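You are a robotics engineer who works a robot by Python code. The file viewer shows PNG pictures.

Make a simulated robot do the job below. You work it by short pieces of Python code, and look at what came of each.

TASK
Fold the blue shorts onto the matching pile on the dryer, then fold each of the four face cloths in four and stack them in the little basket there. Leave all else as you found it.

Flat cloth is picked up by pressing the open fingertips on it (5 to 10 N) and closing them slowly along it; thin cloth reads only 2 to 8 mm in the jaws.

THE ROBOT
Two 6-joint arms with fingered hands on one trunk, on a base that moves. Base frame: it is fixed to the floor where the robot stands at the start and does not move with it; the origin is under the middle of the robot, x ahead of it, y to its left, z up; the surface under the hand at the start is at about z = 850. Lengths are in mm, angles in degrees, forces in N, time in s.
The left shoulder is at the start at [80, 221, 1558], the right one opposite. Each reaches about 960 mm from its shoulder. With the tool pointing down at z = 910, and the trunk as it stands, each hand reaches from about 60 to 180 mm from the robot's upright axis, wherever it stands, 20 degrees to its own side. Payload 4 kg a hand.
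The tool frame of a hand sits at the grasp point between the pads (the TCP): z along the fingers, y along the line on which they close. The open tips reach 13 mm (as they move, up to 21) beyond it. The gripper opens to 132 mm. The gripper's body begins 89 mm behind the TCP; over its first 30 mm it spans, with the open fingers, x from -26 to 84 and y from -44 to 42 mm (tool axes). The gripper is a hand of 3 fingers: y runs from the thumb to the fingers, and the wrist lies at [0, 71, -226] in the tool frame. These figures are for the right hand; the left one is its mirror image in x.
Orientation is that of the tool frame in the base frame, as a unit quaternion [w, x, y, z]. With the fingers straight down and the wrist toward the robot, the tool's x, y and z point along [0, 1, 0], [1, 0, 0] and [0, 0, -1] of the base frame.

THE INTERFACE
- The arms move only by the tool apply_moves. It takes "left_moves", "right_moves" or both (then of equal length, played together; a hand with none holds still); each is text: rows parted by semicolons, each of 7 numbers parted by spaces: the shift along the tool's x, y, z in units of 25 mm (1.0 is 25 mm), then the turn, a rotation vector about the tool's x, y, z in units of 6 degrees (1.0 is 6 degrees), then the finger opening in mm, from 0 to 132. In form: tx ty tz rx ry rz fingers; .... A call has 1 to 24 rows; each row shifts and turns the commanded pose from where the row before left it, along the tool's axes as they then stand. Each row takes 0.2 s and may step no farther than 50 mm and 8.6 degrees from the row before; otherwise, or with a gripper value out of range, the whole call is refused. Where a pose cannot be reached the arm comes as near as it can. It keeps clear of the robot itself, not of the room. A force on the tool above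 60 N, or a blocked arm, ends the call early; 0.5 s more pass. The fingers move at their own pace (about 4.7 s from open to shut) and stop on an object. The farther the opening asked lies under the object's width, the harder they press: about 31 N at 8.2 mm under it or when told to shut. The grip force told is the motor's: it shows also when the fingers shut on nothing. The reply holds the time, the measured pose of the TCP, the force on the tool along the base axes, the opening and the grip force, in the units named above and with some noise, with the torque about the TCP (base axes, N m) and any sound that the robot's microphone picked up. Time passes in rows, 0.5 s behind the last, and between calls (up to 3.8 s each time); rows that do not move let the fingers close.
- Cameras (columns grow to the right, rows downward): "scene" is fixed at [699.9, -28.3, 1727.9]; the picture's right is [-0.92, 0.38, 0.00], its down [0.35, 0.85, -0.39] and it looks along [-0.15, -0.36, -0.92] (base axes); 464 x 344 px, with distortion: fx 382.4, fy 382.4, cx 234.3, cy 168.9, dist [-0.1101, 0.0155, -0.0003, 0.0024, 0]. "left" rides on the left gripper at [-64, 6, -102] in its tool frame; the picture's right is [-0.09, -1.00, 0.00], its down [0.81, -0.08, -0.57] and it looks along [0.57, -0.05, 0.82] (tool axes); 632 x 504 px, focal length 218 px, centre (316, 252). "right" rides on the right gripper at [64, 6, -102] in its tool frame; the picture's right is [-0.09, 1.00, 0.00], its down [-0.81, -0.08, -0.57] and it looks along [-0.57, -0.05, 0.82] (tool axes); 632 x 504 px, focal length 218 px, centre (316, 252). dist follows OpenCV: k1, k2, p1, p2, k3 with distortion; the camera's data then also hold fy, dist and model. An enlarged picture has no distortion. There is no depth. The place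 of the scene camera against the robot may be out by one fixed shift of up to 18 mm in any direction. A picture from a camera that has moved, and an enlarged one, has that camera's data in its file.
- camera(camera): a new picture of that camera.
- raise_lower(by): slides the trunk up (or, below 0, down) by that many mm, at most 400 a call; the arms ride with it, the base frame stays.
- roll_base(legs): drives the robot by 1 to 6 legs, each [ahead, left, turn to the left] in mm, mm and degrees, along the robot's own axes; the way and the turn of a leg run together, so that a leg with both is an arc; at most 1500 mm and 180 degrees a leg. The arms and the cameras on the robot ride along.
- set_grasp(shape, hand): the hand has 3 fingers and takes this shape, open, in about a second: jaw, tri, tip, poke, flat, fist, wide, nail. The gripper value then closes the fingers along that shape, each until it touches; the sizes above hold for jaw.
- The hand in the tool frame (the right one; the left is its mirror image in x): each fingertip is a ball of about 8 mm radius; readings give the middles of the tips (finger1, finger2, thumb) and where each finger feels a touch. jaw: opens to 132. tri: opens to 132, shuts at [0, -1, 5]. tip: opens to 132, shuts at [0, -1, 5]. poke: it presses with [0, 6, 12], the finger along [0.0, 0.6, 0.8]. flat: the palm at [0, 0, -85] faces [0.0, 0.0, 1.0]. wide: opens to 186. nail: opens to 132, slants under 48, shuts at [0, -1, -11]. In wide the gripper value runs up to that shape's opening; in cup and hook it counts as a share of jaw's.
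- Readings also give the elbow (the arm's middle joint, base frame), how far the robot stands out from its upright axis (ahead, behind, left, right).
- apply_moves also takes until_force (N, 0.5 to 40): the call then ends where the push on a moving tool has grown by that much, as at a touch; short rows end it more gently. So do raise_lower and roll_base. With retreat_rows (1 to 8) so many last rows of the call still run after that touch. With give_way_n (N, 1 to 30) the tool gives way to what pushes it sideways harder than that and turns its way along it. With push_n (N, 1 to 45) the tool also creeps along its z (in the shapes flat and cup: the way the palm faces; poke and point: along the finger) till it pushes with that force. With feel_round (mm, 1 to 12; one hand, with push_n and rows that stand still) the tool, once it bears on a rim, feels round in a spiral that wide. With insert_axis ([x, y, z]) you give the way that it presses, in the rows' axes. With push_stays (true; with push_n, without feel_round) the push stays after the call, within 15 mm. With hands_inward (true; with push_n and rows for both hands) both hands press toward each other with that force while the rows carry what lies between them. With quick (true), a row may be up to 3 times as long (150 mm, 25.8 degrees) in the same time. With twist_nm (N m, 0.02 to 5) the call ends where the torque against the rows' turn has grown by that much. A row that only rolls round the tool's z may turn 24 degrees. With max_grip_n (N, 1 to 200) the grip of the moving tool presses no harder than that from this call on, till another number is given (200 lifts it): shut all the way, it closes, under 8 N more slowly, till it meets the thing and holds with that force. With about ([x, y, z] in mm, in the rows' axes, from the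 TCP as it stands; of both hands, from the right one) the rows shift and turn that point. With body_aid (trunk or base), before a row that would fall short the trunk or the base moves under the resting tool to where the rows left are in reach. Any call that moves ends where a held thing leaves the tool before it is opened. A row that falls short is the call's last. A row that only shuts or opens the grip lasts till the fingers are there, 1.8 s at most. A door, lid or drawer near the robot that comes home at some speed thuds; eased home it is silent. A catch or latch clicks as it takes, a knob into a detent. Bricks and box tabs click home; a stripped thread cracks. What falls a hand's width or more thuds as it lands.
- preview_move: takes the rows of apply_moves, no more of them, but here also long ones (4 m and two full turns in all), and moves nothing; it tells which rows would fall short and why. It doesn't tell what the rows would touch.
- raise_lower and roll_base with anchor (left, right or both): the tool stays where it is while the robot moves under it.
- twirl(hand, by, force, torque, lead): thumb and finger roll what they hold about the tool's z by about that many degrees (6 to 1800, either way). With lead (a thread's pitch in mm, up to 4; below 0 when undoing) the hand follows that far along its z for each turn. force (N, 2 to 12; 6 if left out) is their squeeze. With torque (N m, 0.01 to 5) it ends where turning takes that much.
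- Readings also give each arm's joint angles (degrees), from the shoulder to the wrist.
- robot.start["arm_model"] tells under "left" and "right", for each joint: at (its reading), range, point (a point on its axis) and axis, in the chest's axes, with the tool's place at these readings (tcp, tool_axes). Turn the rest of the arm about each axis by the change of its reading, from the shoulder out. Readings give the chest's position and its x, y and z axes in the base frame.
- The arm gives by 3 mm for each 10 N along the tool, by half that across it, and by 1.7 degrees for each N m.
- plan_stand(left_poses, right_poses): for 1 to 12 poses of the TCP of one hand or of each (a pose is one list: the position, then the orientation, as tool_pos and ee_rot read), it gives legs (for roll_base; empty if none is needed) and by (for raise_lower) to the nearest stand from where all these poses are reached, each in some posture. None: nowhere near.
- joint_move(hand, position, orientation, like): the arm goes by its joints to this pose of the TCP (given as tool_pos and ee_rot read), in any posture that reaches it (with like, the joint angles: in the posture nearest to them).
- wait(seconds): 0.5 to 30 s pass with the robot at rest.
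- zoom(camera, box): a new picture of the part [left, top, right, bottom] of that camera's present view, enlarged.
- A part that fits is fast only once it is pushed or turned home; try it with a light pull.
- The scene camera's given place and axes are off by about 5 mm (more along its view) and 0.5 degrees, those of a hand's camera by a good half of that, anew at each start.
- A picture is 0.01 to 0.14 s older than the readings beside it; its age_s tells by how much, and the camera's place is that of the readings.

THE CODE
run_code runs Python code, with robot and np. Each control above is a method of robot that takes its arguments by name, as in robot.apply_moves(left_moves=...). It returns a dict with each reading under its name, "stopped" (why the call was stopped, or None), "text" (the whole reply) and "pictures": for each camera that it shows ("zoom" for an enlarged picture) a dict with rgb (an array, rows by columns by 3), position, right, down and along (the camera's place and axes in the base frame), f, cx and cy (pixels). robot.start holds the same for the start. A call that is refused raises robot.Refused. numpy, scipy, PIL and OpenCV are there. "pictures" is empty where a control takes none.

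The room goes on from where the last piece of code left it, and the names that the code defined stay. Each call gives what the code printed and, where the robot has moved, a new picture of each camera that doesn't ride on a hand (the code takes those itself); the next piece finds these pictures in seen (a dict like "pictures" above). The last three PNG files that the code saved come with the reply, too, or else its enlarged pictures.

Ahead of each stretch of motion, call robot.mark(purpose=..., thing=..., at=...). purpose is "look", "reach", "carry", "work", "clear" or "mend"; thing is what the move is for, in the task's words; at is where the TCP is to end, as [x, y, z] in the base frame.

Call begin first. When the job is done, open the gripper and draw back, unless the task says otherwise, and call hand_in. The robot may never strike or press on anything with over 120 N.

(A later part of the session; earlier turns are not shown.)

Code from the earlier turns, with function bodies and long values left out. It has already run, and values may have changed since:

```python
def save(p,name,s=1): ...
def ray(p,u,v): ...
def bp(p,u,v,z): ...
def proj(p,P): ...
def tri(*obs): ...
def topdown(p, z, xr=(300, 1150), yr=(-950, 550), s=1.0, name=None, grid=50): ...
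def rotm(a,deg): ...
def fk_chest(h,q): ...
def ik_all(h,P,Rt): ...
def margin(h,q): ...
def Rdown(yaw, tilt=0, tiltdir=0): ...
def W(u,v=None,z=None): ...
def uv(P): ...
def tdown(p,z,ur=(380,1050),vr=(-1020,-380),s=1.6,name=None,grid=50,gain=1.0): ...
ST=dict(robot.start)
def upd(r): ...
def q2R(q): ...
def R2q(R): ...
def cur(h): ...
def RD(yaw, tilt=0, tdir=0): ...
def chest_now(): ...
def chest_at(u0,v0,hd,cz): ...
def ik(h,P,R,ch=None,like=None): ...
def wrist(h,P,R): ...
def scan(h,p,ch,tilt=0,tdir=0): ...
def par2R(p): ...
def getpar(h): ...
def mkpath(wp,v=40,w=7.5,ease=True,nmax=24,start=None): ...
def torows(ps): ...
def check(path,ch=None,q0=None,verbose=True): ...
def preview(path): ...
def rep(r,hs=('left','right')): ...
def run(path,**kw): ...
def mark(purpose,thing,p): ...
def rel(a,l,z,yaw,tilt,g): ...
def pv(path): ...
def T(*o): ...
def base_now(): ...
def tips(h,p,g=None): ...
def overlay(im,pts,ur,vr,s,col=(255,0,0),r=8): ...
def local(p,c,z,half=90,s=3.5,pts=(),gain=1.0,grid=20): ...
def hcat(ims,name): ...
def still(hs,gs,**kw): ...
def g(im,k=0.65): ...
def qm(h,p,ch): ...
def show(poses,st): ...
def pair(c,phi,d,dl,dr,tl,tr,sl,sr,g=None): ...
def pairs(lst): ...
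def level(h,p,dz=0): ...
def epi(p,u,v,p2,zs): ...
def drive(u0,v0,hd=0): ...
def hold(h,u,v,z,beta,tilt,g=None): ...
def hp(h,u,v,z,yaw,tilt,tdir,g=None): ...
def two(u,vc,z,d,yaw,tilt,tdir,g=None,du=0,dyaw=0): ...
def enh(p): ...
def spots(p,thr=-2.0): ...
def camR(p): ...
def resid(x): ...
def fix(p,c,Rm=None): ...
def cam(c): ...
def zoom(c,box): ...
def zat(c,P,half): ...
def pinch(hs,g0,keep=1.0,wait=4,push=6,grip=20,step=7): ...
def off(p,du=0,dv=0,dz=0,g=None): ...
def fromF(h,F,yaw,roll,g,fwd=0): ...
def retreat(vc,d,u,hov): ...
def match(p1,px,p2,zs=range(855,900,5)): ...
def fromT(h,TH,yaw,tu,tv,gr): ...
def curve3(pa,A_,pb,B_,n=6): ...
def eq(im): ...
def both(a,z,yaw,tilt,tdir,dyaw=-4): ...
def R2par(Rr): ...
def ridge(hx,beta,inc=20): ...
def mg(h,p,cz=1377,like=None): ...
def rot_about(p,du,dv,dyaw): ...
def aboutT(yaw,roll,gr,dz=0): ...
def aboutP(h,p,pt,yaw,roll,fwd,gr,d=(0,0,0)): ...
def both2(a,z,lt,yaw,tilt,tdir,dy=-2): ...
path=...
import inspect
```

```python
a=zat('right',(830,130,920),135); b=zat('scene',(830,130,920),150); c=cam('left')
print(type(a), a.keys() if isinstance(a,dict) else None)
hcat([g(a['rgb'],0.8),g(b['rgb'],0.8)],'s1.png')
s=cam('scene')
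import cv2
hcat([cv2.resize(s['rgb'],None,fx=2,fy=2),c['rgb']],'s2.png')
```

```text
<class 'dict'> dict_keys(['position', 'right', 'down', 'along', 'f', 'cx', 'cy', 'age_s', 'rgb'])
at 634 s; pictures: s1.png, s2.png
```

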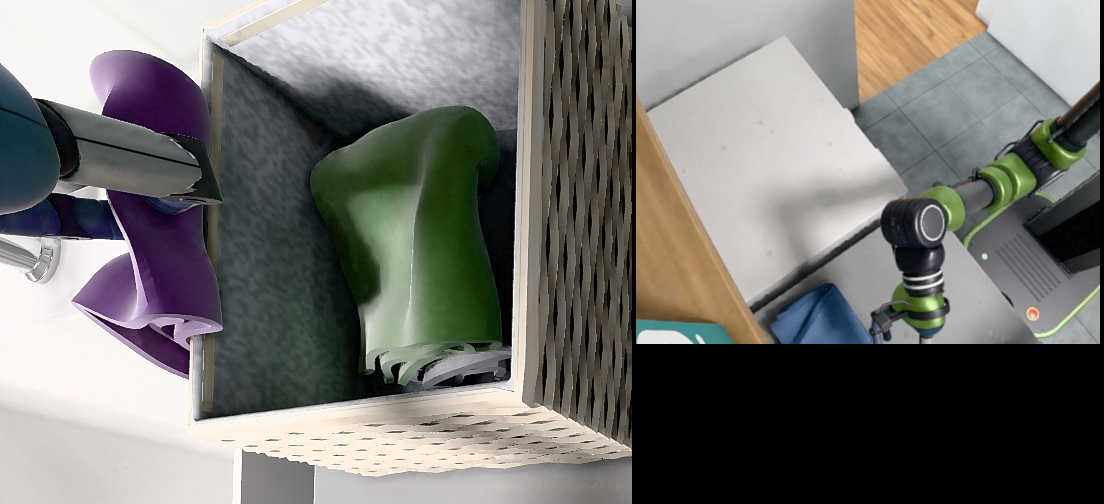

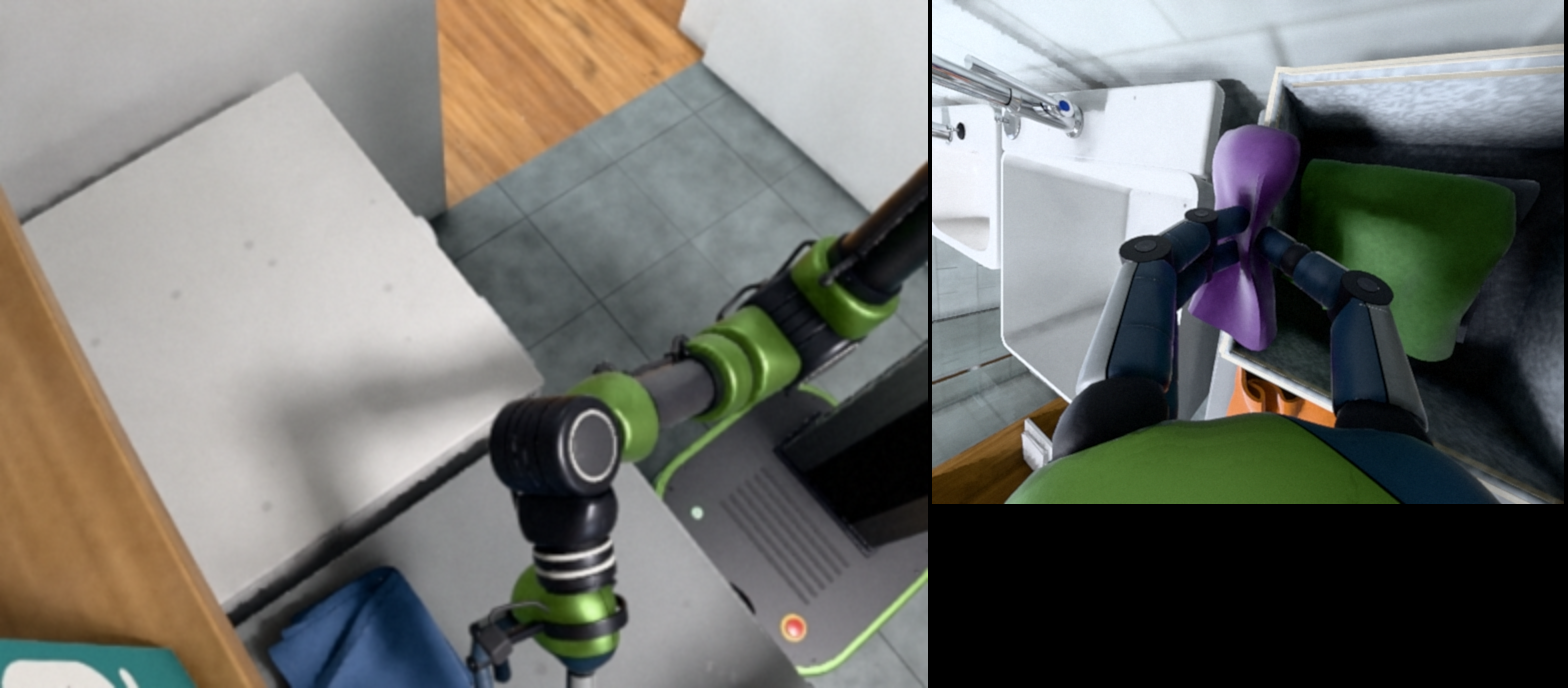

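```python
wp={'left':[(830,128,968,90,26,30,0),(830,100,960,90,27,30,0)]}
path=mkpath(wp,v=14,w=5)
check(path); pv(path)
mark('carry','purple face cloth into the basket',wp['left'][-1])
r=run(path); rep(r)
a=zat('right',(830,130,920),135); c=cam('left')
hcat([g(a['rgb'],0.8),g(c['rgb'],0.8)],'s1.png')
```

```text
left 7 rows, max [12.   0.7] margins [37, 38, 39, 40, 41, 42, 43] jump 3 end q [-14.  48.   0.  50.   6. -72.  93.]
preview: every row is in reach
t 636.2 stopped: None chest 1380.0
  left [830.2  99.1 960.   90.2  26.8  30. ] w 12.0 gf 14.9 F [ 1.4 -0.7 -1.3]
   > left joints allow a turn about the tool's z of: [40.0, -60.0]
   > stops so far: 1
t 636.2 stopped: None chest 1380.0
  left [830.2  99.1 960.   90.2  26.8  30. ] w 12.0 gf 14.9 F [ 1.4 -0.7 -1.3]
  right [ 660.1 -145.  1018.9  -89.8   36.2   18.2] w 35.4 gf 0.0 F [-0.3 -0.3 -0.7]
   > left joints allow a turn about the tool's z of: [40.0, -60.0]
   > stops so far: 1
at 636 s; pictures: scene, s1.png
```

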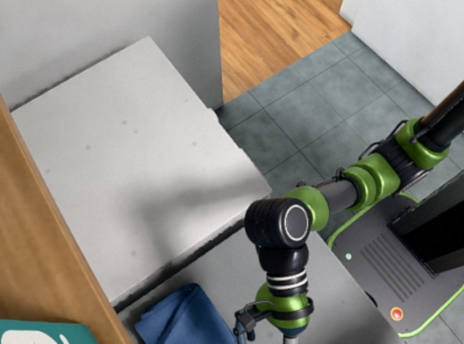

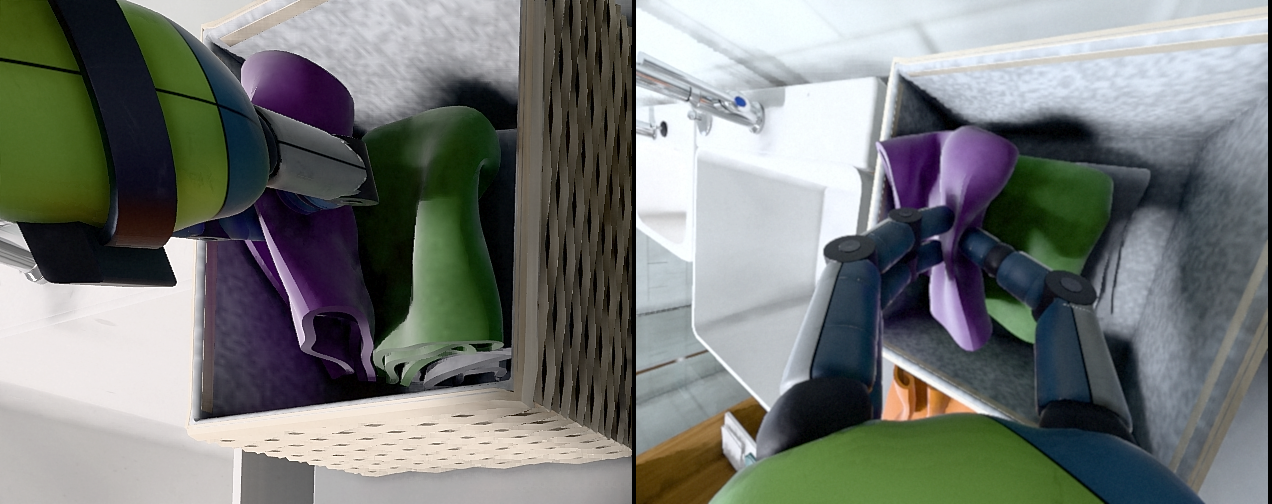

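```python
b=zoom('left',[210,90,470,370]); a=zat('right',(810,140,920),80)
hcat([g(a['rgb'],0.55),g(b['rgb'],0.6)],'s1.png')
```

```text
at 636 s; pictures: s1.png
```

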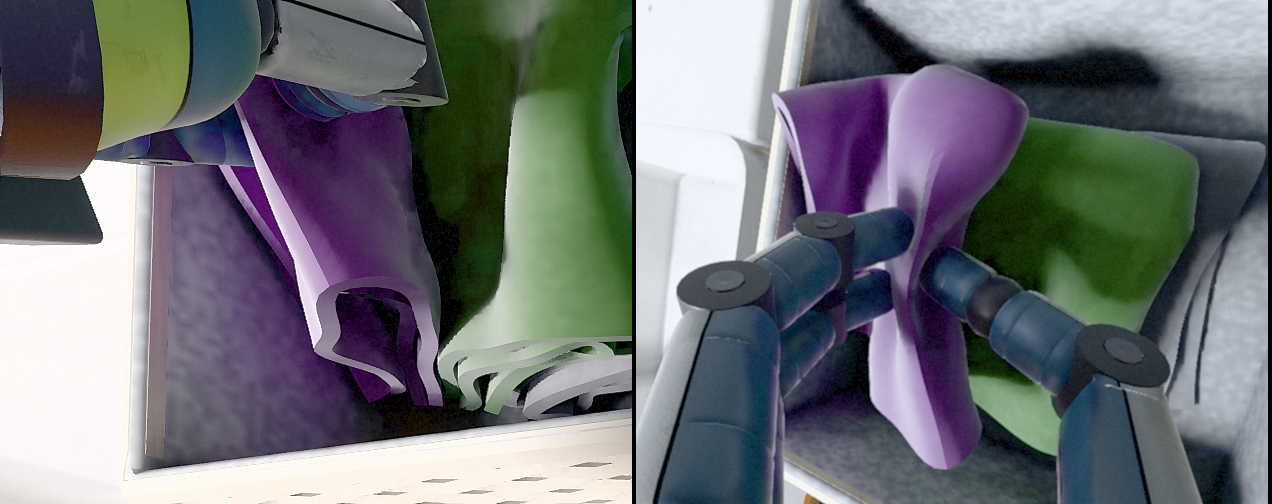

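```python
wp={'left':[(830,80,953,90,27,27,0),(830,58,940,90,27,19,0)]}
path=mkpath(wp,v=10,w=4)
check(path); pv(path)
mark('carry','purple face cloth onto the stack',wp['left'][-1])
r=run(path); rep(r,('left',))
a=zat('right',(830,100,920),125); b=zoom('left',[180,90,470,370])
hcat([g(a['rgb'],0.6),g(b['rgb'],0.6)],'s1.png')
```

```text
left 7 rows, max [8.8 2.7] margins [43, 44, 45, 45, 45, 45, 45] jump 3 end q [-14.  48.   0.  47.  17. -68.  91.]
preview: every row is in reach
t 638.1 stopped: None chest 1380.0
  left [829.7  58.6 940.2  89.9  27.3  18.9] w 11.8 gf 15.0 F [ 1.4  0.6 -1. ]
   > left joints allow a turn about the tool's z of: [40.0, -60.0]
   > stops so far: 1
t 638.1 stopped: None chest 1380.0
  left [829.7  58.6 940.2  89.9  27.3  18.9] w 11.8 gf 15.0 F [ 1.4  0.6 -1. ]
   > left joints allow a turn about the tool's z of: [40.0, -60.0]
   > stops so far: 1
at 638 s; pictures: scene, s1.png
```

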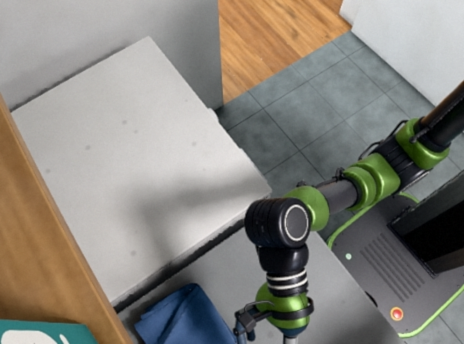

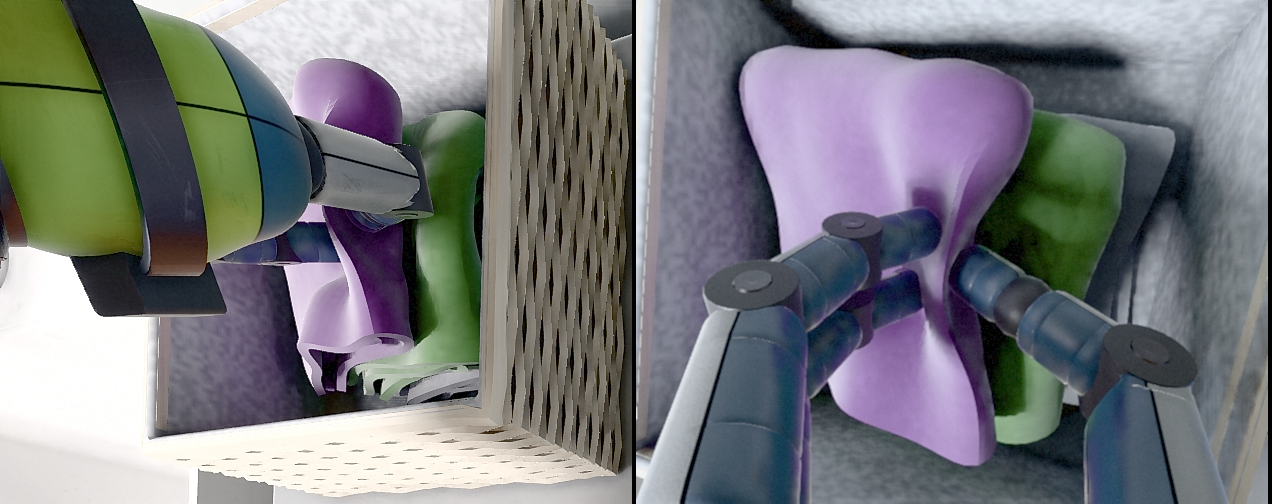

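```python
c=cam('left'); rr=cam('right')
for z in (900,915,930):
    print(z,[np.round(bp(b,x-636,y,z),0) for x,y in [(745,62),(1030,100),(985,462),(835,405),(1122,140),(1058,440),(1173,128)]])
for z in (890,900,915,930):
    print('r',z,[np.round(bp(a,x,y,z),0) for x,y in [(320,392),(345,390),(305,350),(410,345),(350,375),(385,392),(410,398)]])
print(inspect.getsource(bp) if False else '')
a2=zat('right',(775,100,910),60)
hcat([g(a2['rgb'],0.55),g(c['rgb'],0.7)],'s1.png')
```

```text
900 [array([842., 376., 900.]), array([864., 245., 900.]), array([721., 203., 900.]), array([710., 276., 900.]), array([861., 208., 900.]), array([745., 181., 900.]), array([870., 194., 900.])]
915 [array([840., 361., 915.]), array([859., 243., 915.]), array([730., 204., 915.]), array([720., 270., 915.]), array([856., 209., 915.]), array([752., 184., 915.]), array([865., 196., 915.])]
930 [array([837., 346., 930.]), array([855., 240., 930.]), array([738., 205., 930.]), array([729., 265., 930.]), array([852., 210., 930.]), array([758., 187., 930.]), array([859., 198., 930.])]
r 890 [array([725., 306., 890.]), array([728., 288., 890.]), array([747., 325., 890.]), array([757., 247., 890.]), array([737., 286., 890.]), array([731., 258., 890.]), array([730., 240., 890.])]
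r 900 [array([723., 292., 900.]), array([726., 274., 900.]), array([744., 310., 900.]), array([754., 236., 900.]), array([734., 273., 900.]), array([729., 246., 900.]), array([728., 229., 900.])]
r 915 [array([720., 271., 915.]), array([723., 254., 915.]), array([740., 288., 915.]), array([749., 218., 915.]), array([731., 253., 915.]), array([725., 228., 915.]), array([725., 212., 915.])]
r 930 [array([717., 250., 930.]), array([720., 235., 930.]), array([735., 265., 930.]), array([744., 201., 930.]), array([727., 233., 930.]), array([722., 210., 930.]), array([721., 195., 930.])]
at 638 s; pictures: s1.png
```

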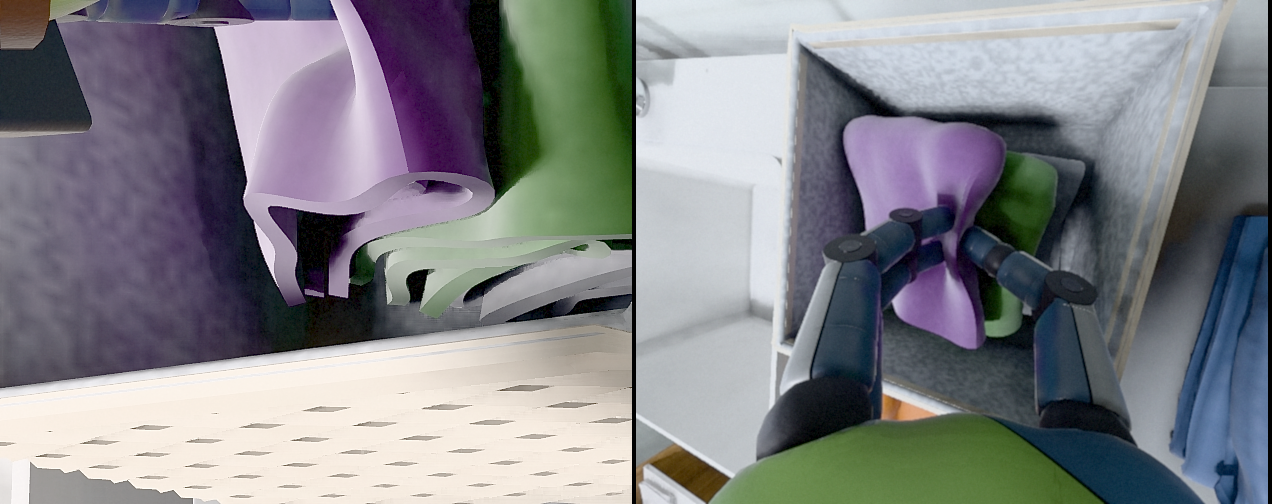

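```python
for z in (900,915,930):
    print(z,[tuple(np.round(uv(bp(b,x-636,y,z))[:2],0)) for x,y in [(745,62),(1030,100),(985,462),(835,405),(1122,140),(1058,440),(1173,128)]])
for z in (890,900,915,930):
    print('r',z,[tuple(np.round(uv(bp(a,x,y,z))[:2],0)) for x,y in [(320,392),(345,390),(305,350),(410,345),(350,375),(385,392),(410,398)]])
print(T((b,985-636,462),(a,412,345)))
print(T((b,1030-636,100),(a,398,90)))
```

```text
900 [(np.float64(905.0), np.float64(177.0)), (np.float64(897.0), np.float64(44.0)), (np.float64(748.0), np.float64(35.0)), (np.float64(754.0), np.float64(109.0)), (np.float64(886.0), np.float64(9.0)), (np.float64(767.0), np.float64(8.0)), (np.float64(891.0), np.float64(-7.0))]
915 [(np.float64(899.0), np.float64(163.0)), (np.float64(892.0), np.float64(43.0)), (np.float64(757.0), np.float64(35.0)), (np.float64(762.0), np.float64(102.0)), (np.float64(881.0), np.float64(11.0)), (np.float64(774.0), np.float64(10.0)), (np.float64(886.0), np.float64(-4.0))]
930 [(np.float64(893.0), np.float64(149.0)), (np.float64(887.0), np.float64(41.0)), (np.float64(766.0), np.float64(34.0)), (np.float64(770.0), np.float64(94.0)), (np.float64(877.0), np.float64(13.0)), (np.float64(781.0), np.float64(12.0)), (np.float64(882.0), np.float64(-0.0))]
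r 890 [(np.float64(775.0), np.float64(135.0)), (np.float64(774.0), np.float64(116.0)), (np.float64(801.0), np.float64(148.0)), (np.float64(793.0), np.float64(71.0)), (np.float64(782.0), np.float64(113.0)), (np.float64(770.0), np.float64(87.0)), (np.float64(765.0), np.float64(70.0))]
r 900 [(np.float64(770.0), np.float64(122.0)), (np.float64(769.0), np.float64(104.0)), (np.float64(795.0), np.float64(135.0)), (np.float64(787.0), np.float64(60.0)), (np.float64(777.0), np.float64(101.0)), (np.float64(765.0), np.float64(76.0)), (np.float64(760.0), np.float64(59.0))]
r 915 [(np.float64(763.0), np.float64(102.0)), (np.float64(762.0), np.float64(85.0)), (np.float64(785.0), np.float64(114.0)), (np.float64(779.0), np.float64(44.0)), (np.float64(769.0), np.float64(82.0)), (np.float64(758.0), np.float64(59.0)), (np.float64(754.0), np.float64(43.0))]
r 930 [(np.float64(755.0), np.float64(82.0)), (np.float64(754.0), np.float64(67.0)), (np.float64(776.0), np.float64(93.0)), (np.float64(770.0), np.float64(28.0)), (np.float64(761.0), np.float64(64.0)), (np.float64(751.0), np.float64(42.0)), (np.float64(747.0), np.float64(28.0))]
(array([768.6,  31.4, 930. ]), [3.7, 3.7])
(array([887.6,  41.4, 928.4]), [0.4, 0.4])
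at 638 s; pictures: none, as the robot has not moved
```

```python
wp={'left':[(830,55,933,90,27,11,0)]}
path=mkpath(wp,v=8,w=4)
check(path); pv(path)
mark('carry','purple face cloth onto the stack',wp['left'][-1])
r=run(path); rep(r,('left',))
mark('clear','purple face cloth',(772,70,1020))
r=still(('left',),[27]*4); rep(r,('left',))
a=zat('right',(830,70,920),110); b=zoom('left',[180,90,470,370])
hcat([g(a['rgb'],0.6),g(b['rgb'],0.6)],'s1.png')
```

```text
left 4 rows, max [2.7 2.6] margins [46, 46, 46, 46] jump 3 end q [-11.  47.   0.  48.  27. -67.  86.]
preview: every row is in reach
t 639.6 stopped: None chest 1380.0
  left [830.4  54.8 933.6  89.9  26.7  10.8] w 11.6 gf 15.1 F [1.  0.3 0.5]
   > left joints allow a turn about the tool's z of: [40.0, -60.0]
   > stops so far: 1
t 639.6 stopped: None chest 1380.0
  left [830.4  54.8 933.6  89.9  26.7  10.8] w 11.6 gf 15.1 F [1.  0.3 0.5]
   > left joints allow a turn about the tool's z of: [40.0, -60.0]
   > stops so far: 1
t 641.4 stopped: None chest 1380.0
  left [830.5  54.7 933.2  89.9  26.8  10.7] w 27.2 gf 0.0 F [ 0.8  0.  -0.5]
   > left_mean force: [0.73, -0.02, -0.23]
   > right_mean force: [-0.08, -0.16, -0.74]
   > left joints allow a turn about the tool's z of: [40.0, -60.0]
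   > stops so far: 1
t 641.4 stopped: None chest 1380.0
  left [830.5  54.7 933.2  89.9  26.8  10.7] w 27.2 gf 0.0 F [ 0.8  0.  -0.5]
   > left_mean force: [0.73, -0.02, -0.23]
   > right_mean force: [-0.08, -0.16, -0.74]
   > left joints allow a turn about the tool's z of: [40.0, -60.0]
   > stops so far: 1
at 641 s; pictures: scene, s1.png
```

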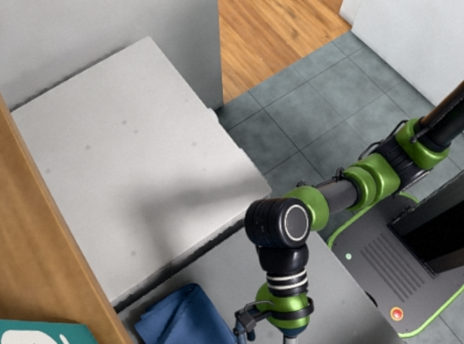

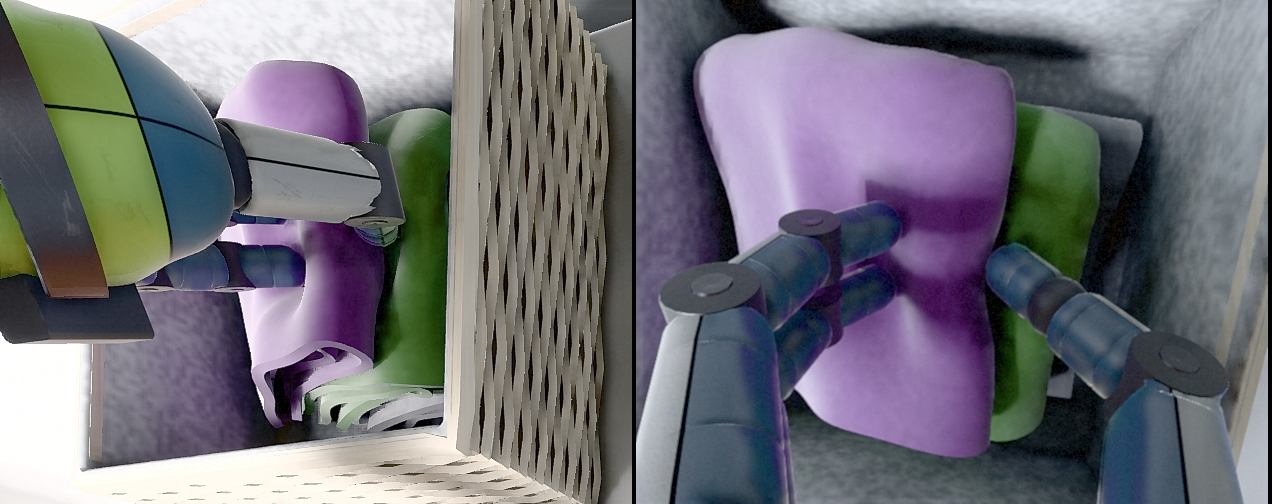

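```python
wp={'left':[(829,45,940,90,27,4,27),(826,40,958,90,27,-2,27),(810,52,992,90,27,0,30),(765,80,1025,90,27,0,36)]}
path=mkpath(wp,v=22,w=5)
check(path); pv(path)
r=run(path); rep(r,('left',))
a=zat('right',(830,80,915),115); b=zat('left',(830,75,910),125)
hcat([g(a['rgb'],0.6),g(b['rgb'],0.6)],'s1.png')
c=cam('left'); rr=cam('right')
hcat([g(rr['rgb'],0.8),g(c['rgb'],0.8)],'s2.png')
```

```text
left 10 rows, max [19.6  4.5] margins [45, 46, 45, 43, 39, 36, 33, 30, 27, 27] jump 6 end q [ -6.  36.   0.  82.  38. -88.  94.]
preview: every row is in reach
t 643.9 stopped: None chest 1380.0
  left [ 764.    79.7 1024.1   90.    27.    -0.1] w 34.4 gf 0.0 F [ 1.3 -1.2 -1.1]
   > left joints allow a turn about the tool's z of: [50.0, -70.0]
   > stops so far: 1
t 643.9 stopped: None chest 1380.0
  left [ 764.    79.7 1024.1   90.    27.    -0.1] w 34.4 gf 0.0 F [ 1.3 -1.2 -1.1]
   > left joints allow a turn about the tool's z of: [50.0, -70.0]
   > stops so far: 1
at 644 s; pictures: scene, s1.png, s2.png
```

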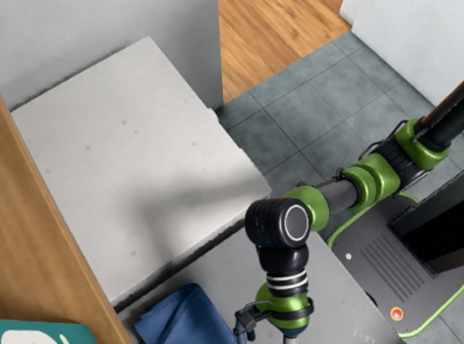

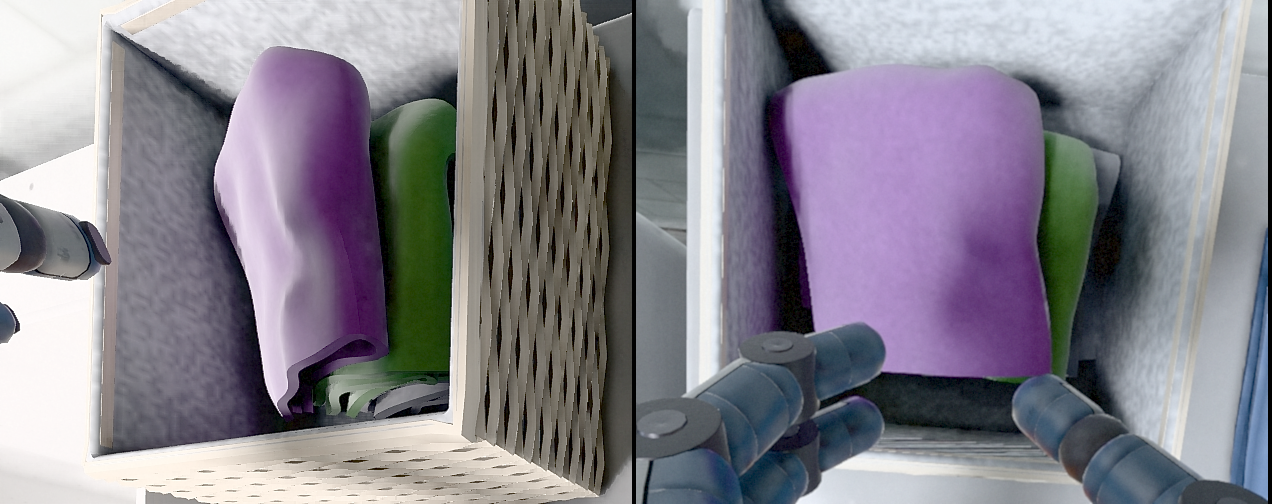

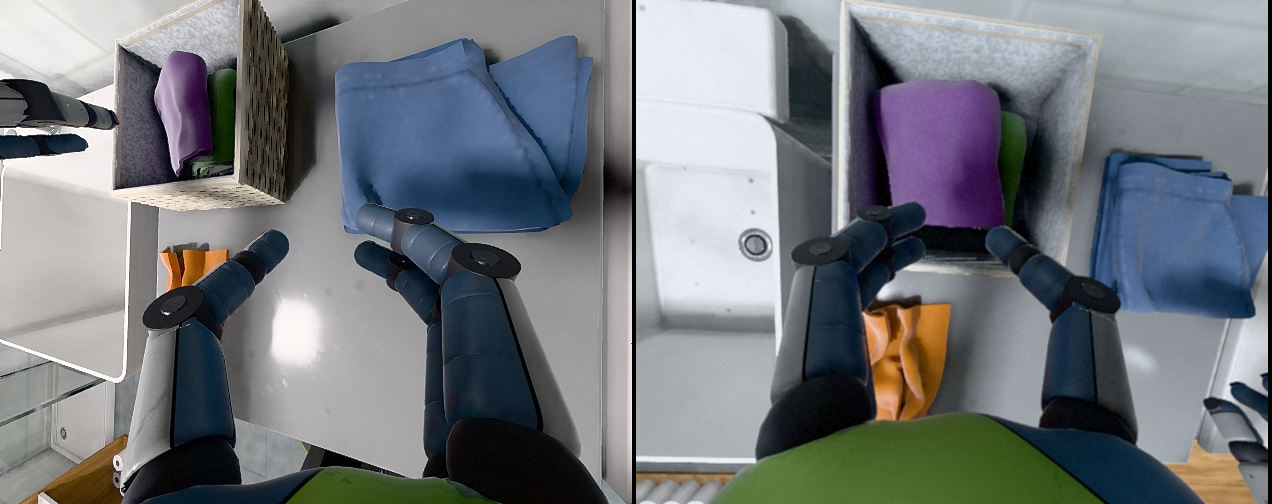

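```python
print('near-right fold',T((b,1052-636,372),(a,385,345)))
print('far-right',T((b,1035-636,90),(a,358,68)))
print('far bump',T((b,975-636,68),(a,275,47)))
print('far-left',T((b,782-636,92),(a,218,175)))
print('near left', T((b,818-636,372),(a,283,412)))
oa=zat('left',(600,135,860),110); ob=zat('right',(620,135,860),110)
hcat([g(oa['rgb'],0.8),g(ob['rgb'],0.8)],'s1.png')
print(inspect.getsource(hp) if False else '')
```

```text
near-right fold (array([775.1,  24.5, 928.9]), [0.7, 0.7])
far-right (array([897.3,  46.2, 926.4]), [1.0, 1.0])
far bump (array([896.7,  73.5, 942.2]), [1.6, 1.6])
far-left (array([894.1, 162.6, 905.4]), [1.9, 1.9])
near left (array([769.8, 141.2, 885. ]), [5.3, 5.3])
at 644 s; pictures: s1.png
```

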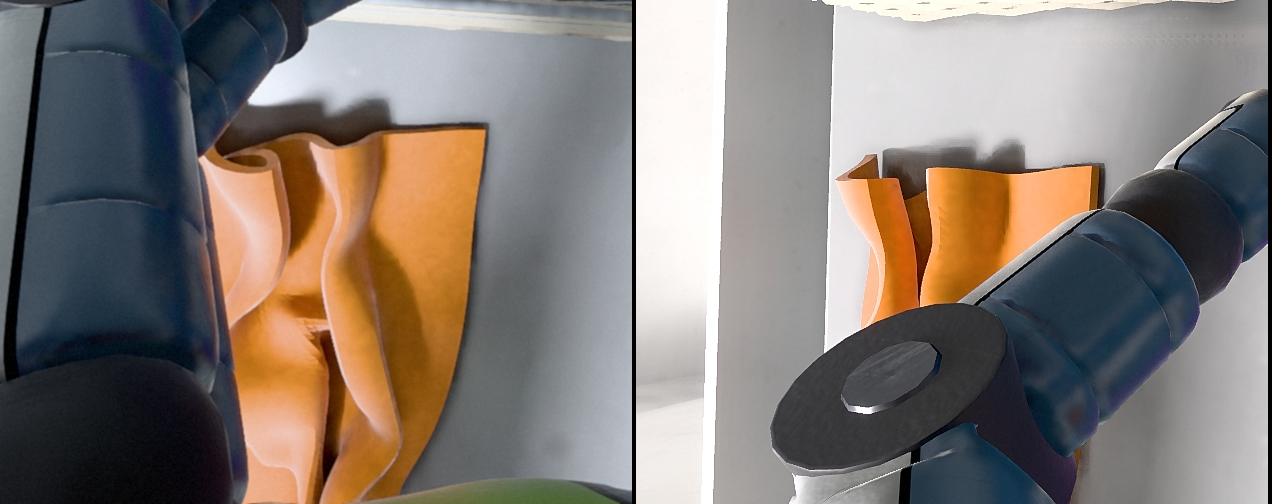

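```python
print('FR',T((oa,487,127),(ob,1099-636,166)))
print(uv(bp(oa,487,127,854)),uv(bp(ob,1095-636,166,854)))
print('edge',[np.round(uv(bp(oa,x,y,854))[:2],0).tolist() for x,y in [(483,200),(476,280),(462,370),(440,430),(390,130),(380,200),(365,250)]])
print('curl',T((oa,275,165),(ob,897-636,180)), T((oa,215,150),(ob,875-636,155)), T((oa,205,160),(ob,836-636,180)))
for fw in (0,10,20):
    p=fromF('right',(635,71,865),-90,-2,32,fw); print(fw,np.round(p,1)); print(np.round(tips('right',p),1))
import dis
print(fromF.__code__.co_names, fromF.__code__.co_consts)
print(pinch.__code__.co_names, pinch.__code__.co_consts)
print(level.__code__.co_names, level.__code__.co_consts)
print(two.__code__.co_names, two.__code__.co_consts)
print(hp('left',585,100,1000,45,66,-45,0),two(585,0,1000,158,45,66,-45))
```

```text
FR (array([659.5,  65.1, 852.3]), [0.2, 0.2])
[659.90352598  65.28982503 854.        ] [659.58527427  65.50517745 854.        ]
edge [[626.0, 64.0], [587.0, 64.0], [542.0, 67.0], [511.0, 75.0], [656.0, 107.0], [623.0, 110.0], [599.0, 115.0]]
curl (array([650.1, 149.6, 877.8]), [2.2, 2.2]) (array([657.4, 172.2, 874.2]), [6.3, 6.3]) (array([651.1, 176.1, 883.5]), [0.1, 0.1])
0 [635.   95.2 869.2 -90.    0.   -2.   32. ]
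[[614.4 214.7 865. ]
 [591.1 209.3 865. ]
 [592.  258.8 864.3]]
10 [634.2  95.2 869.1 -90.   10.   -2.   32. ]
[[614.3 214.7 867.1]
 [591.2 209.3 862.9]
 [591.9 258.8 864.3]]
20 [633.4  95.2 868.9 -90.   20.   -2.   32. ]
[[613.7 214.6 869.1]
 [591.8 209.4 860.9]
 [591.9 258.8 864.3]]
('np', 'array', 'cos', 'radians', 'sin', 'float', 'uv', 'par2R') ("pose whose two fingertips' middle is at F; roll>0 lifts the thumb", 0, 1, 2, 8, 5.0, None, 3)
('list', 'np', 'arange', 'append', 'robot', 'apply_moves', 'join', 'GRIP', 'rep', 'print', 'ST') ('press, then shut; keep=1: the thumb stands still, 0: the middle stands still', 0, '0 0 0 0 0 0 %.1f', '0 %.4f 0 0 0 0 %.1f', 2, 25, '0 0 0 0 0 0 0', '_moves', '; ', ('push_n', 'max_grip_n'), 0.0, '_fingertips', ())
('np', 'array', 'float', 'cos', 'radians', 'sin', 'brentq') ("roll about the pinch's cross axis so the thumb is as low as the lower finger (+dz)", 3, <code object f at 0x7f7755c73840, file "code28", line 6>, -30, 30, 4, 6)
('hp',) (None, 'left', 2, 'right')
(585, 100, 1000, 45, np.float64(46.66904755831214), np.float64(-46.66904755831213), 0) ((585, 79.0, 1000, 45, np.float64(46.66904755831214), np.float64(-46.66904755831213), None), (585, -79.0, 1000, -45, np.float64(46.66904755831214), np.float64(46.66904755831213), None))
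at 644 s; pictures: none, as the robot has not moved
```

```python
pR=fromF('right',(636,71,900),-90,0,26,4)
wp={'left':[(705,150,1010,90,18,-4,36),(650,222,960,90,8,-10,36)],'right':[(645,-20,965,-90,18,8,30),tuple(pR)]}
path=mkpath(wp,v=36,w=6)
check(path); pv(path)
mark('reach','orange face cloth, far corners',pR)
r=run(path); rep(r)
oa=zat('left',(640,140,865),85); ob=zat('right',(640,130,865),85)
hcat([g(oa['rgb'],0.8),g(ob['rgb'],0.8)],'s1.png')
c=cam('left'); rr=cam('right')
hcat([g(c['rgb'],0.8),g(rr['rgb'],0.8)],'s2.png')
```

```text
left 10 rows, max [27.1  3. ] margins [25, 23, 20, 17, 14, 12, 9, 7, 6, 5] jump 3 end q [  13.   29.    0.   84.   54. -109.   94.]
right 10 rows, max [32.2  5. ] margins [28, 28, 28, 28, 28, 29, 30, 31, 33, 34] jump 7 end q [-26.  34.   0.  69.  34. -81. 117.]
preview: every row is in reach
t 646.9 stopped: None chest 1380.0
  left [650.2 222.4 961.1  90.3   8.3  -9.7] w 34.4 gf 0.0 F [-0.3 -0.5 -0.4]
  right [636.5  92.2 905.5 -90.1   3.9  -0.1] w 25.6 gf 0.0 F [ 0.3 -0.1  0.1]
   > left joints allow a turn about the tool's z of: [10.0, -80.0]
   > right joints allow a turn about the tool's z of: [50.0, -90.0]
   > stops so far: 1
t 646.9 stopped: None chest 1380.0
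  left [650.2 222.4 961.1  90.3   8.3  -9.7] w 34.4 gf 0.0 F [-0.3 -0.5 -0.4]
  right [636.5  92.2 905.5 -90.1   3.9  -0.1] w 25.6 gf 0.0 F [ 0.3 -0.1  0.1]
   > left joints allow a turn about the tool's z of: [10.0, -80.0]
   > right joints allow a turn about the tool's z of: [50.0, -90.0]
   > stops so far: 1
at 647 s; pictures: scene, s1.png, s2.png
```

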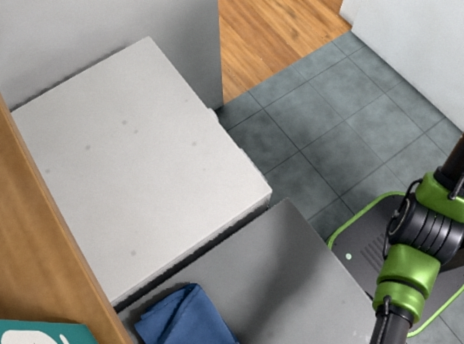

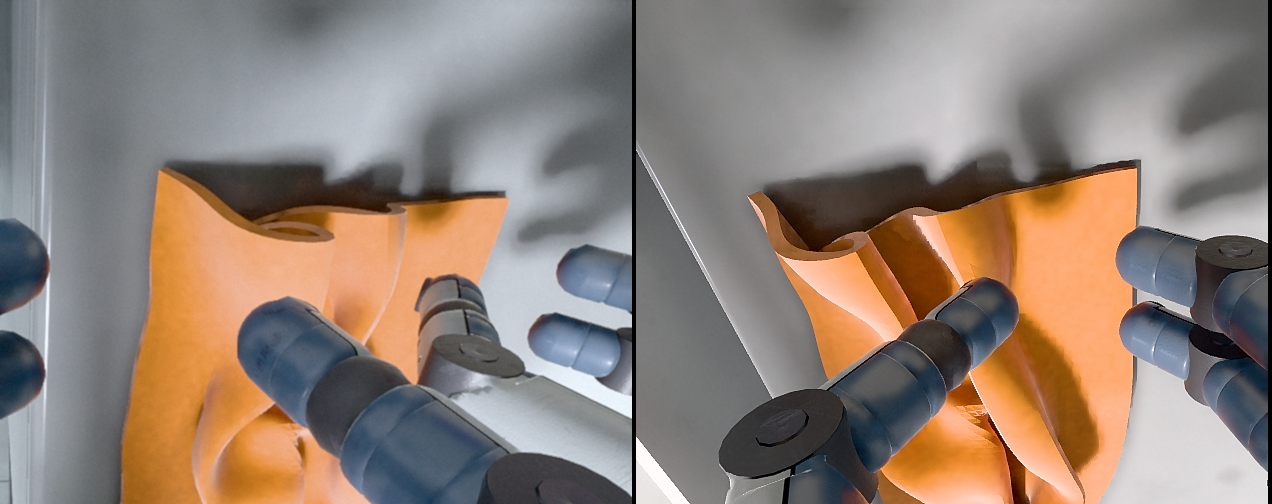

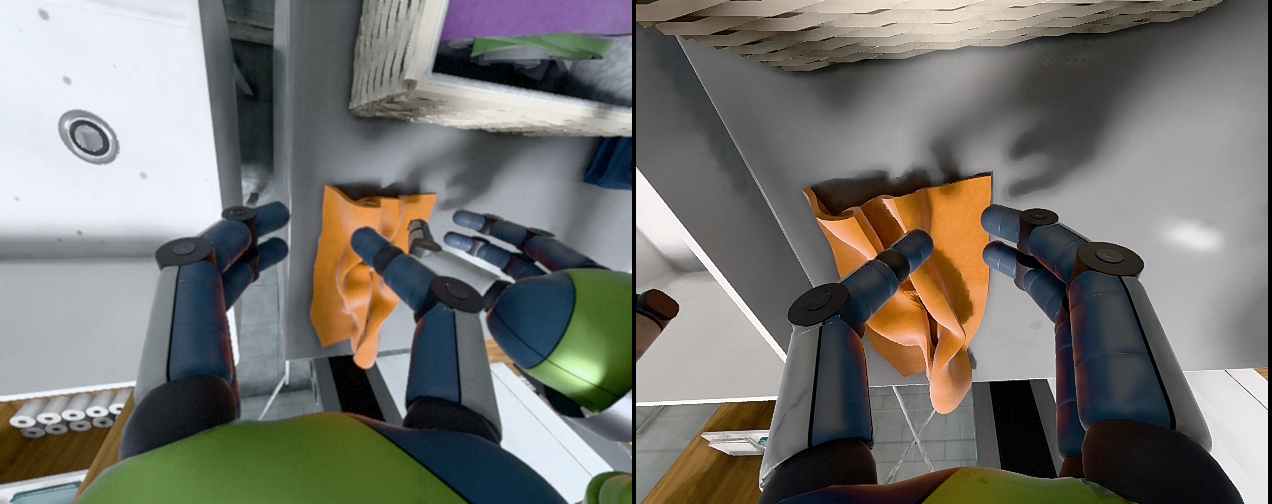

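```python
pa=[(160,172),(190,188),(215,208),(245,225),(290,237),(333,238),(310,228),(270,226),(255,222),(290,211),(330,208),(385,212),(405,207),(392,204),(450,200),(506,196)]
pb=[(750,196),(764,215),(778,240),(795,252),(830,256),(866,243),(855,235),(835,243),(860,232),(890,215),(915,209),(940,212),(975,200),(1040,183),(1136,166)]
print(T((oa,160,171),(ob,750-636,195)),T((oa,506,196),(ob,1136-636,166)))
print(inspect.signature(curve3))
try:
    C=curve3(oa,pa[:6],ob,[(x-636,y) for x,y in pb[:6]],10); print(np.round(C,1))
except Exception as e: print(e)
print('left edge',[np.round(uv(bp(oa,x,y,854))[:2],0).tolist() for x,y in [(160,172),(155,230),(150,290),(140,350),(125,430)]])
print('right edge',[np.round(uv(bp(ob,x-636,y,854))[:2],0).tolist() for x,y in [(1136,166),(1137,220),(1135,300),(1133,390)]])
print('ridge foot',[np.round(uv(bp(ob,x-636,y,855))[:2],0).tolist() for x,y in [(995,197),(1012,240),(1015,280),(1025,330)]])
print('ridge top',T((oa,404,208),(ob,940-636,212)),T((oa,385,212),(ob,915-636,210)))
za=zat('left',(645,170,865),50); zb=zat('right',(645,170,865),50)
hcat([g(za['rgb'],1.0),g(zb['rgb'],1.0)],'s1.png')
```

```text
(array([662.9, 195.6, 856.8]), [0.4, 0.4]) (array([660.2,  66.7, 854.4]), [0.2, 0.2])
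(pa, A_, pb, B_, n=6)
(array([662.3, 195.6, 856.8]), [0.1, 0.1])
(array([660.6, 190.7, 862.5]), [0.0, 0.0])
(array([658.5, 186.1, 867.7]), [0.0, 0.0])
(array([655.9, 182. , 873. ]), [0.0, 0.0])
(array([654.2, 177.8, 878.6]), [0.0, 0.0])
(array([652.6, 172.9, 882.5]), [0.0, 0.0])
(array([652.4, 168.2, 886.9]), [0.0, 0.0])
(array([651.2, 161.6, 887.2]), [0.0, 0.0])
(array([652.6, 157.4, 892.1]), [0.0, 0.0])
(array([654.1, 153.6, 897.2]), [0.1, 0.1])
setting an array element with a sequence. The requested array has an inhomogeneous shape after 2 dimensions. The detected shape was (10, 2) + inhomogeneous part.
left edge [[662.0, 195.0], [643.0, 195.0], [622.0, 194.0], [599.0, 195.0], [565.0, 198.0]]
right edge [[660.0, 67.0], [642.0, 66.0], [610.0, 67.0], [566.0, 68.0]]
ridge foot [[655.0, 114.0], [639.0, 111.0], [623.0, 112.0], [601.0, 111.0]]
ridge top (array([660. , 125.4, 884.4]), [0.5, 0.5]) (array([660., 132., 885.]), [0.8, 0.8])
at 647 s; pictures: s1.png
```

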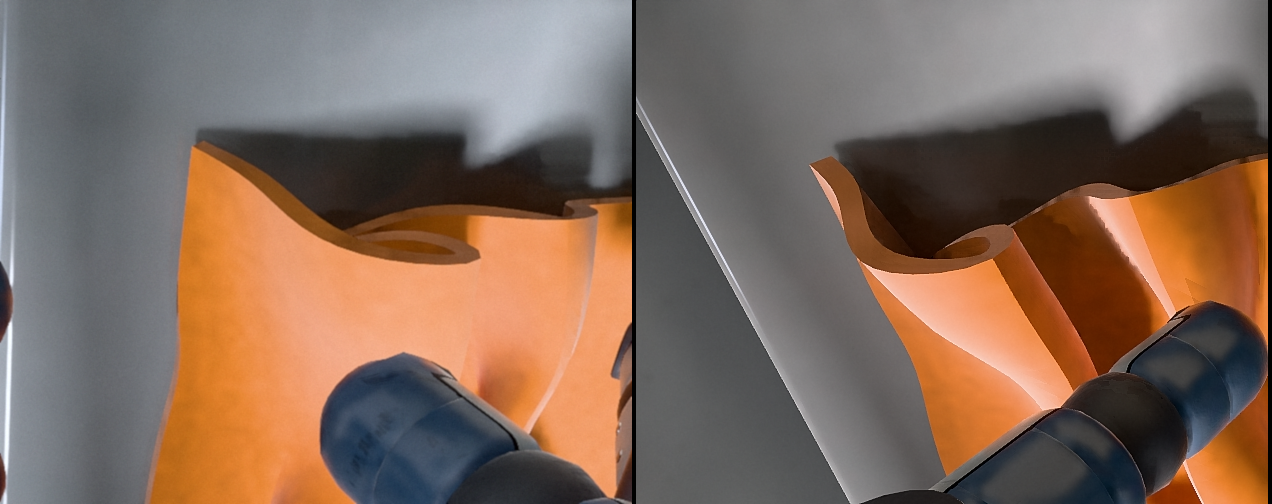

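```python
p0=fromF('right',(637,75,885),-90,15,32,3); p1=fromF('right',(637,75,866),-90,21,32,3)
path=mkpath({'right':[tuple(p0),tuple(p1)]},v=12,w=5)
check(path); pv(path)
mark('reach','orange face cloth, far-right corner',p1)
r=run(path); rep(r,('right',))
print(np.round([uv(t) for t in ST['right_fingertips']],1) if not isinstance(ST['right_fingertips'],dict) else ST['right_fingertips'])
oa=zat('left',(640,110,865),75); ob=zat('right',(640,100,865),75)
hcat([g(oa['rgb'],0.9),g(ob['rgb'],0.9)],'s1.png')
```

```text
right 7 rows, max [7.8 4.3] margins [34, 35, 36, 38, 39, 41, 41] jump 5 end q [-19.  29.   0.  66.  58. -74. 102.]
preview: every row is in reach
t 648.8 stopped: None chest 1380.0
  right [636.6  94.7 878.8 -90.2   2.9  21. ] w 31.2 gf 0.0 F [ 0.1 -0.1  0.1]
   > right joints allow a turn about the tool's z of: [50.0, -290.0]
   > stops so far: 1
t 648.8 stopped: None chest 1380.0
  right [636.6  94.7 878.8 -90.2   2.9  21. ] w 31.2 gf 0.0 F [ 0.1 -0.1  0.1]
   > right joints allow a turn about the tool's z of: [50.0, -290.0]
   > stops so far: 1
[[ 17.7  20.6   4.6]
 [ -5.8  26.5   5.2]
 [ -6.2 -24.2   4.3]]
at 649 s; pictures: scene, s1.png
```

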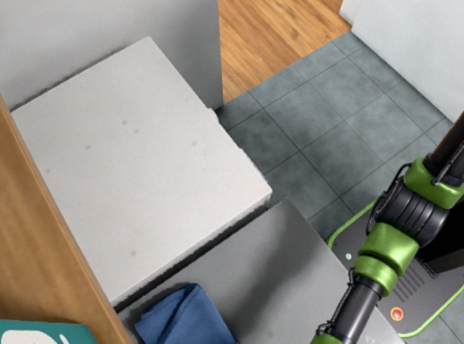

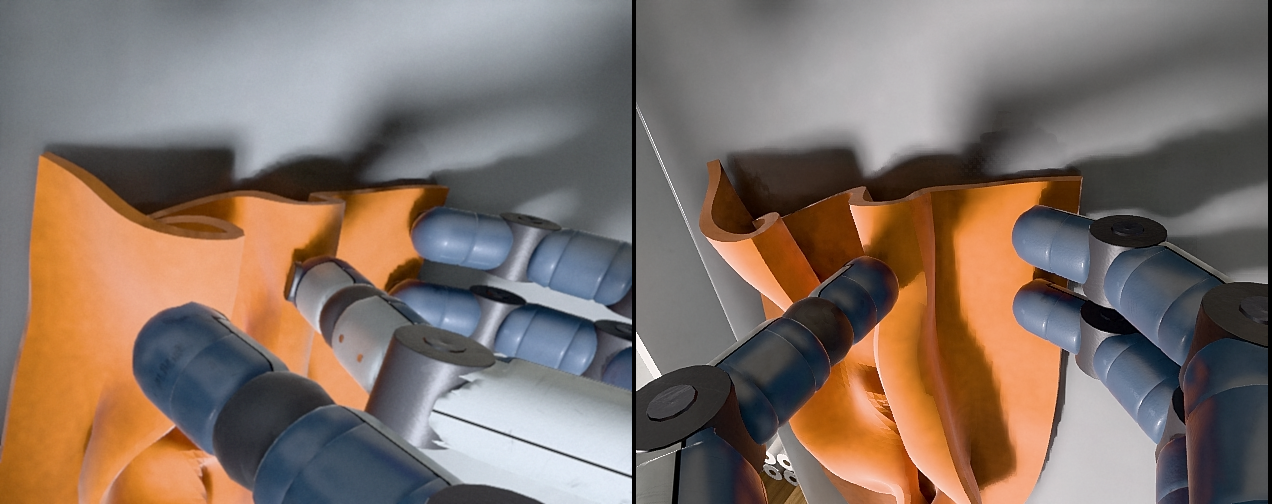

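```python
p2=fromF('right',(637,-25,866),-90,21,32,3)
path=mkpath({'right':[tuple(p1),tuple(p2)]},v=12,w=5)
check(path); pv(path)
mark('work','orange face cloth, open its pleats',p2)
print({k:(type(v),len(v)) for k,v in path.items()} if isinstance(path,dict) else type(path))
# two still rows first so the press builds up
if isinstance(path,dict):
    P=np.array(path['right']); path={'right':np.vstack([P[:1],P[:1],P])} if isinstance(path['right'],np.ndarray) else {'right':[path['right'][0]]*2+list(path['right'])}
print(np.round(path['right'],1))
```

```text
right 11 rows, max [11.   0.2] margins [41, 40, 39, 38, 37, 35, 34, 33, 32, 31, 31] jump 1 end q [ -9.  24.   0.  74.  60. -83.  99.]
preview: every row is in reach
{'right': (<class 'numpy.ndarray'>, 12)}
[[636.6  94.7 878.8 -90.2   2.9  21.   32. ]
 [636.6  94.7 878.8 -90.2   2.9  21.   32. ]
 [636.6  94.7 878.8 -90.2   2.9  21.   32. ]
 [636.5  92.9 879.3 -90.    3.   21.   32. ]
 [636.5  84.6 879.3 -90.    3.   21.   32. ]
 [636.5  73.6 879.3 -90.    3.   21.   32. ]
 [636.5  62.6 879.3 -90.    3.   21.   32. ]
 [636.5  51.7 879.3 -90.    3.   21.   32. ]
 [636.5  40.7 879.3 -90.    3.   21.   32. ]
 [636.5  29.7 879.3 -90.    3.   21.   32. ]
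 [636.5  18.7 879.3 -90.    3.   21.   32. ]
 [636.5   7.7 879.3 -90.    3.   21.   32. ]
 [636.5  -0.5 879.3 -90.    3.   21.   32. ]
 [636.5  -4.4 879.3 -90.    3.   21.   32. ]]
at 649 s; pictures: scene
```

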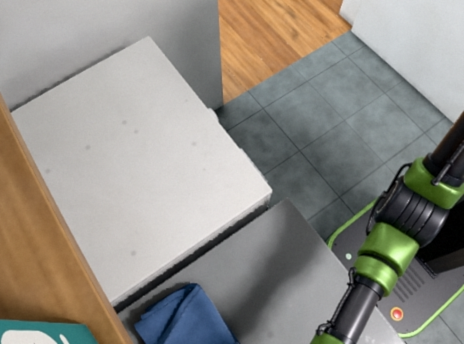

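```python
path['right']=np.vstack([path['right'][:1],path['right']])
r=run(path,push_n=4); rep(r,('right',))
oa=zat('left',(630,85,865),140); ob=zat('right',(630,50,865),140)
hcat([g(oa['rgb'],0.9),g(ob['rgb'],0.9)],'s1.png')
```

```text
t 652.3 stopped: None chest 1380.2
  right [638.6   4.6 871.5 -90.    3.2  21. ] w 31.2 gf 0.1 F [ 0.4  5.2 20.4]
   > right joints allow a turn about the tool's z of: [60.0, -70.0]
   > stops so far: 1
t 652.3 stopped: None chest 1380.2
  right [638.6   4.6 871.5 -90.    3.2  21. ] w 31.2 gf 0.1 F [ 0.4  5.2 20.4]
   > right joints allow a turn about the tool's z of: [60.0, -70.0]
   > stops so far: 1
at 652 s; pictures: scene, s1.png
```

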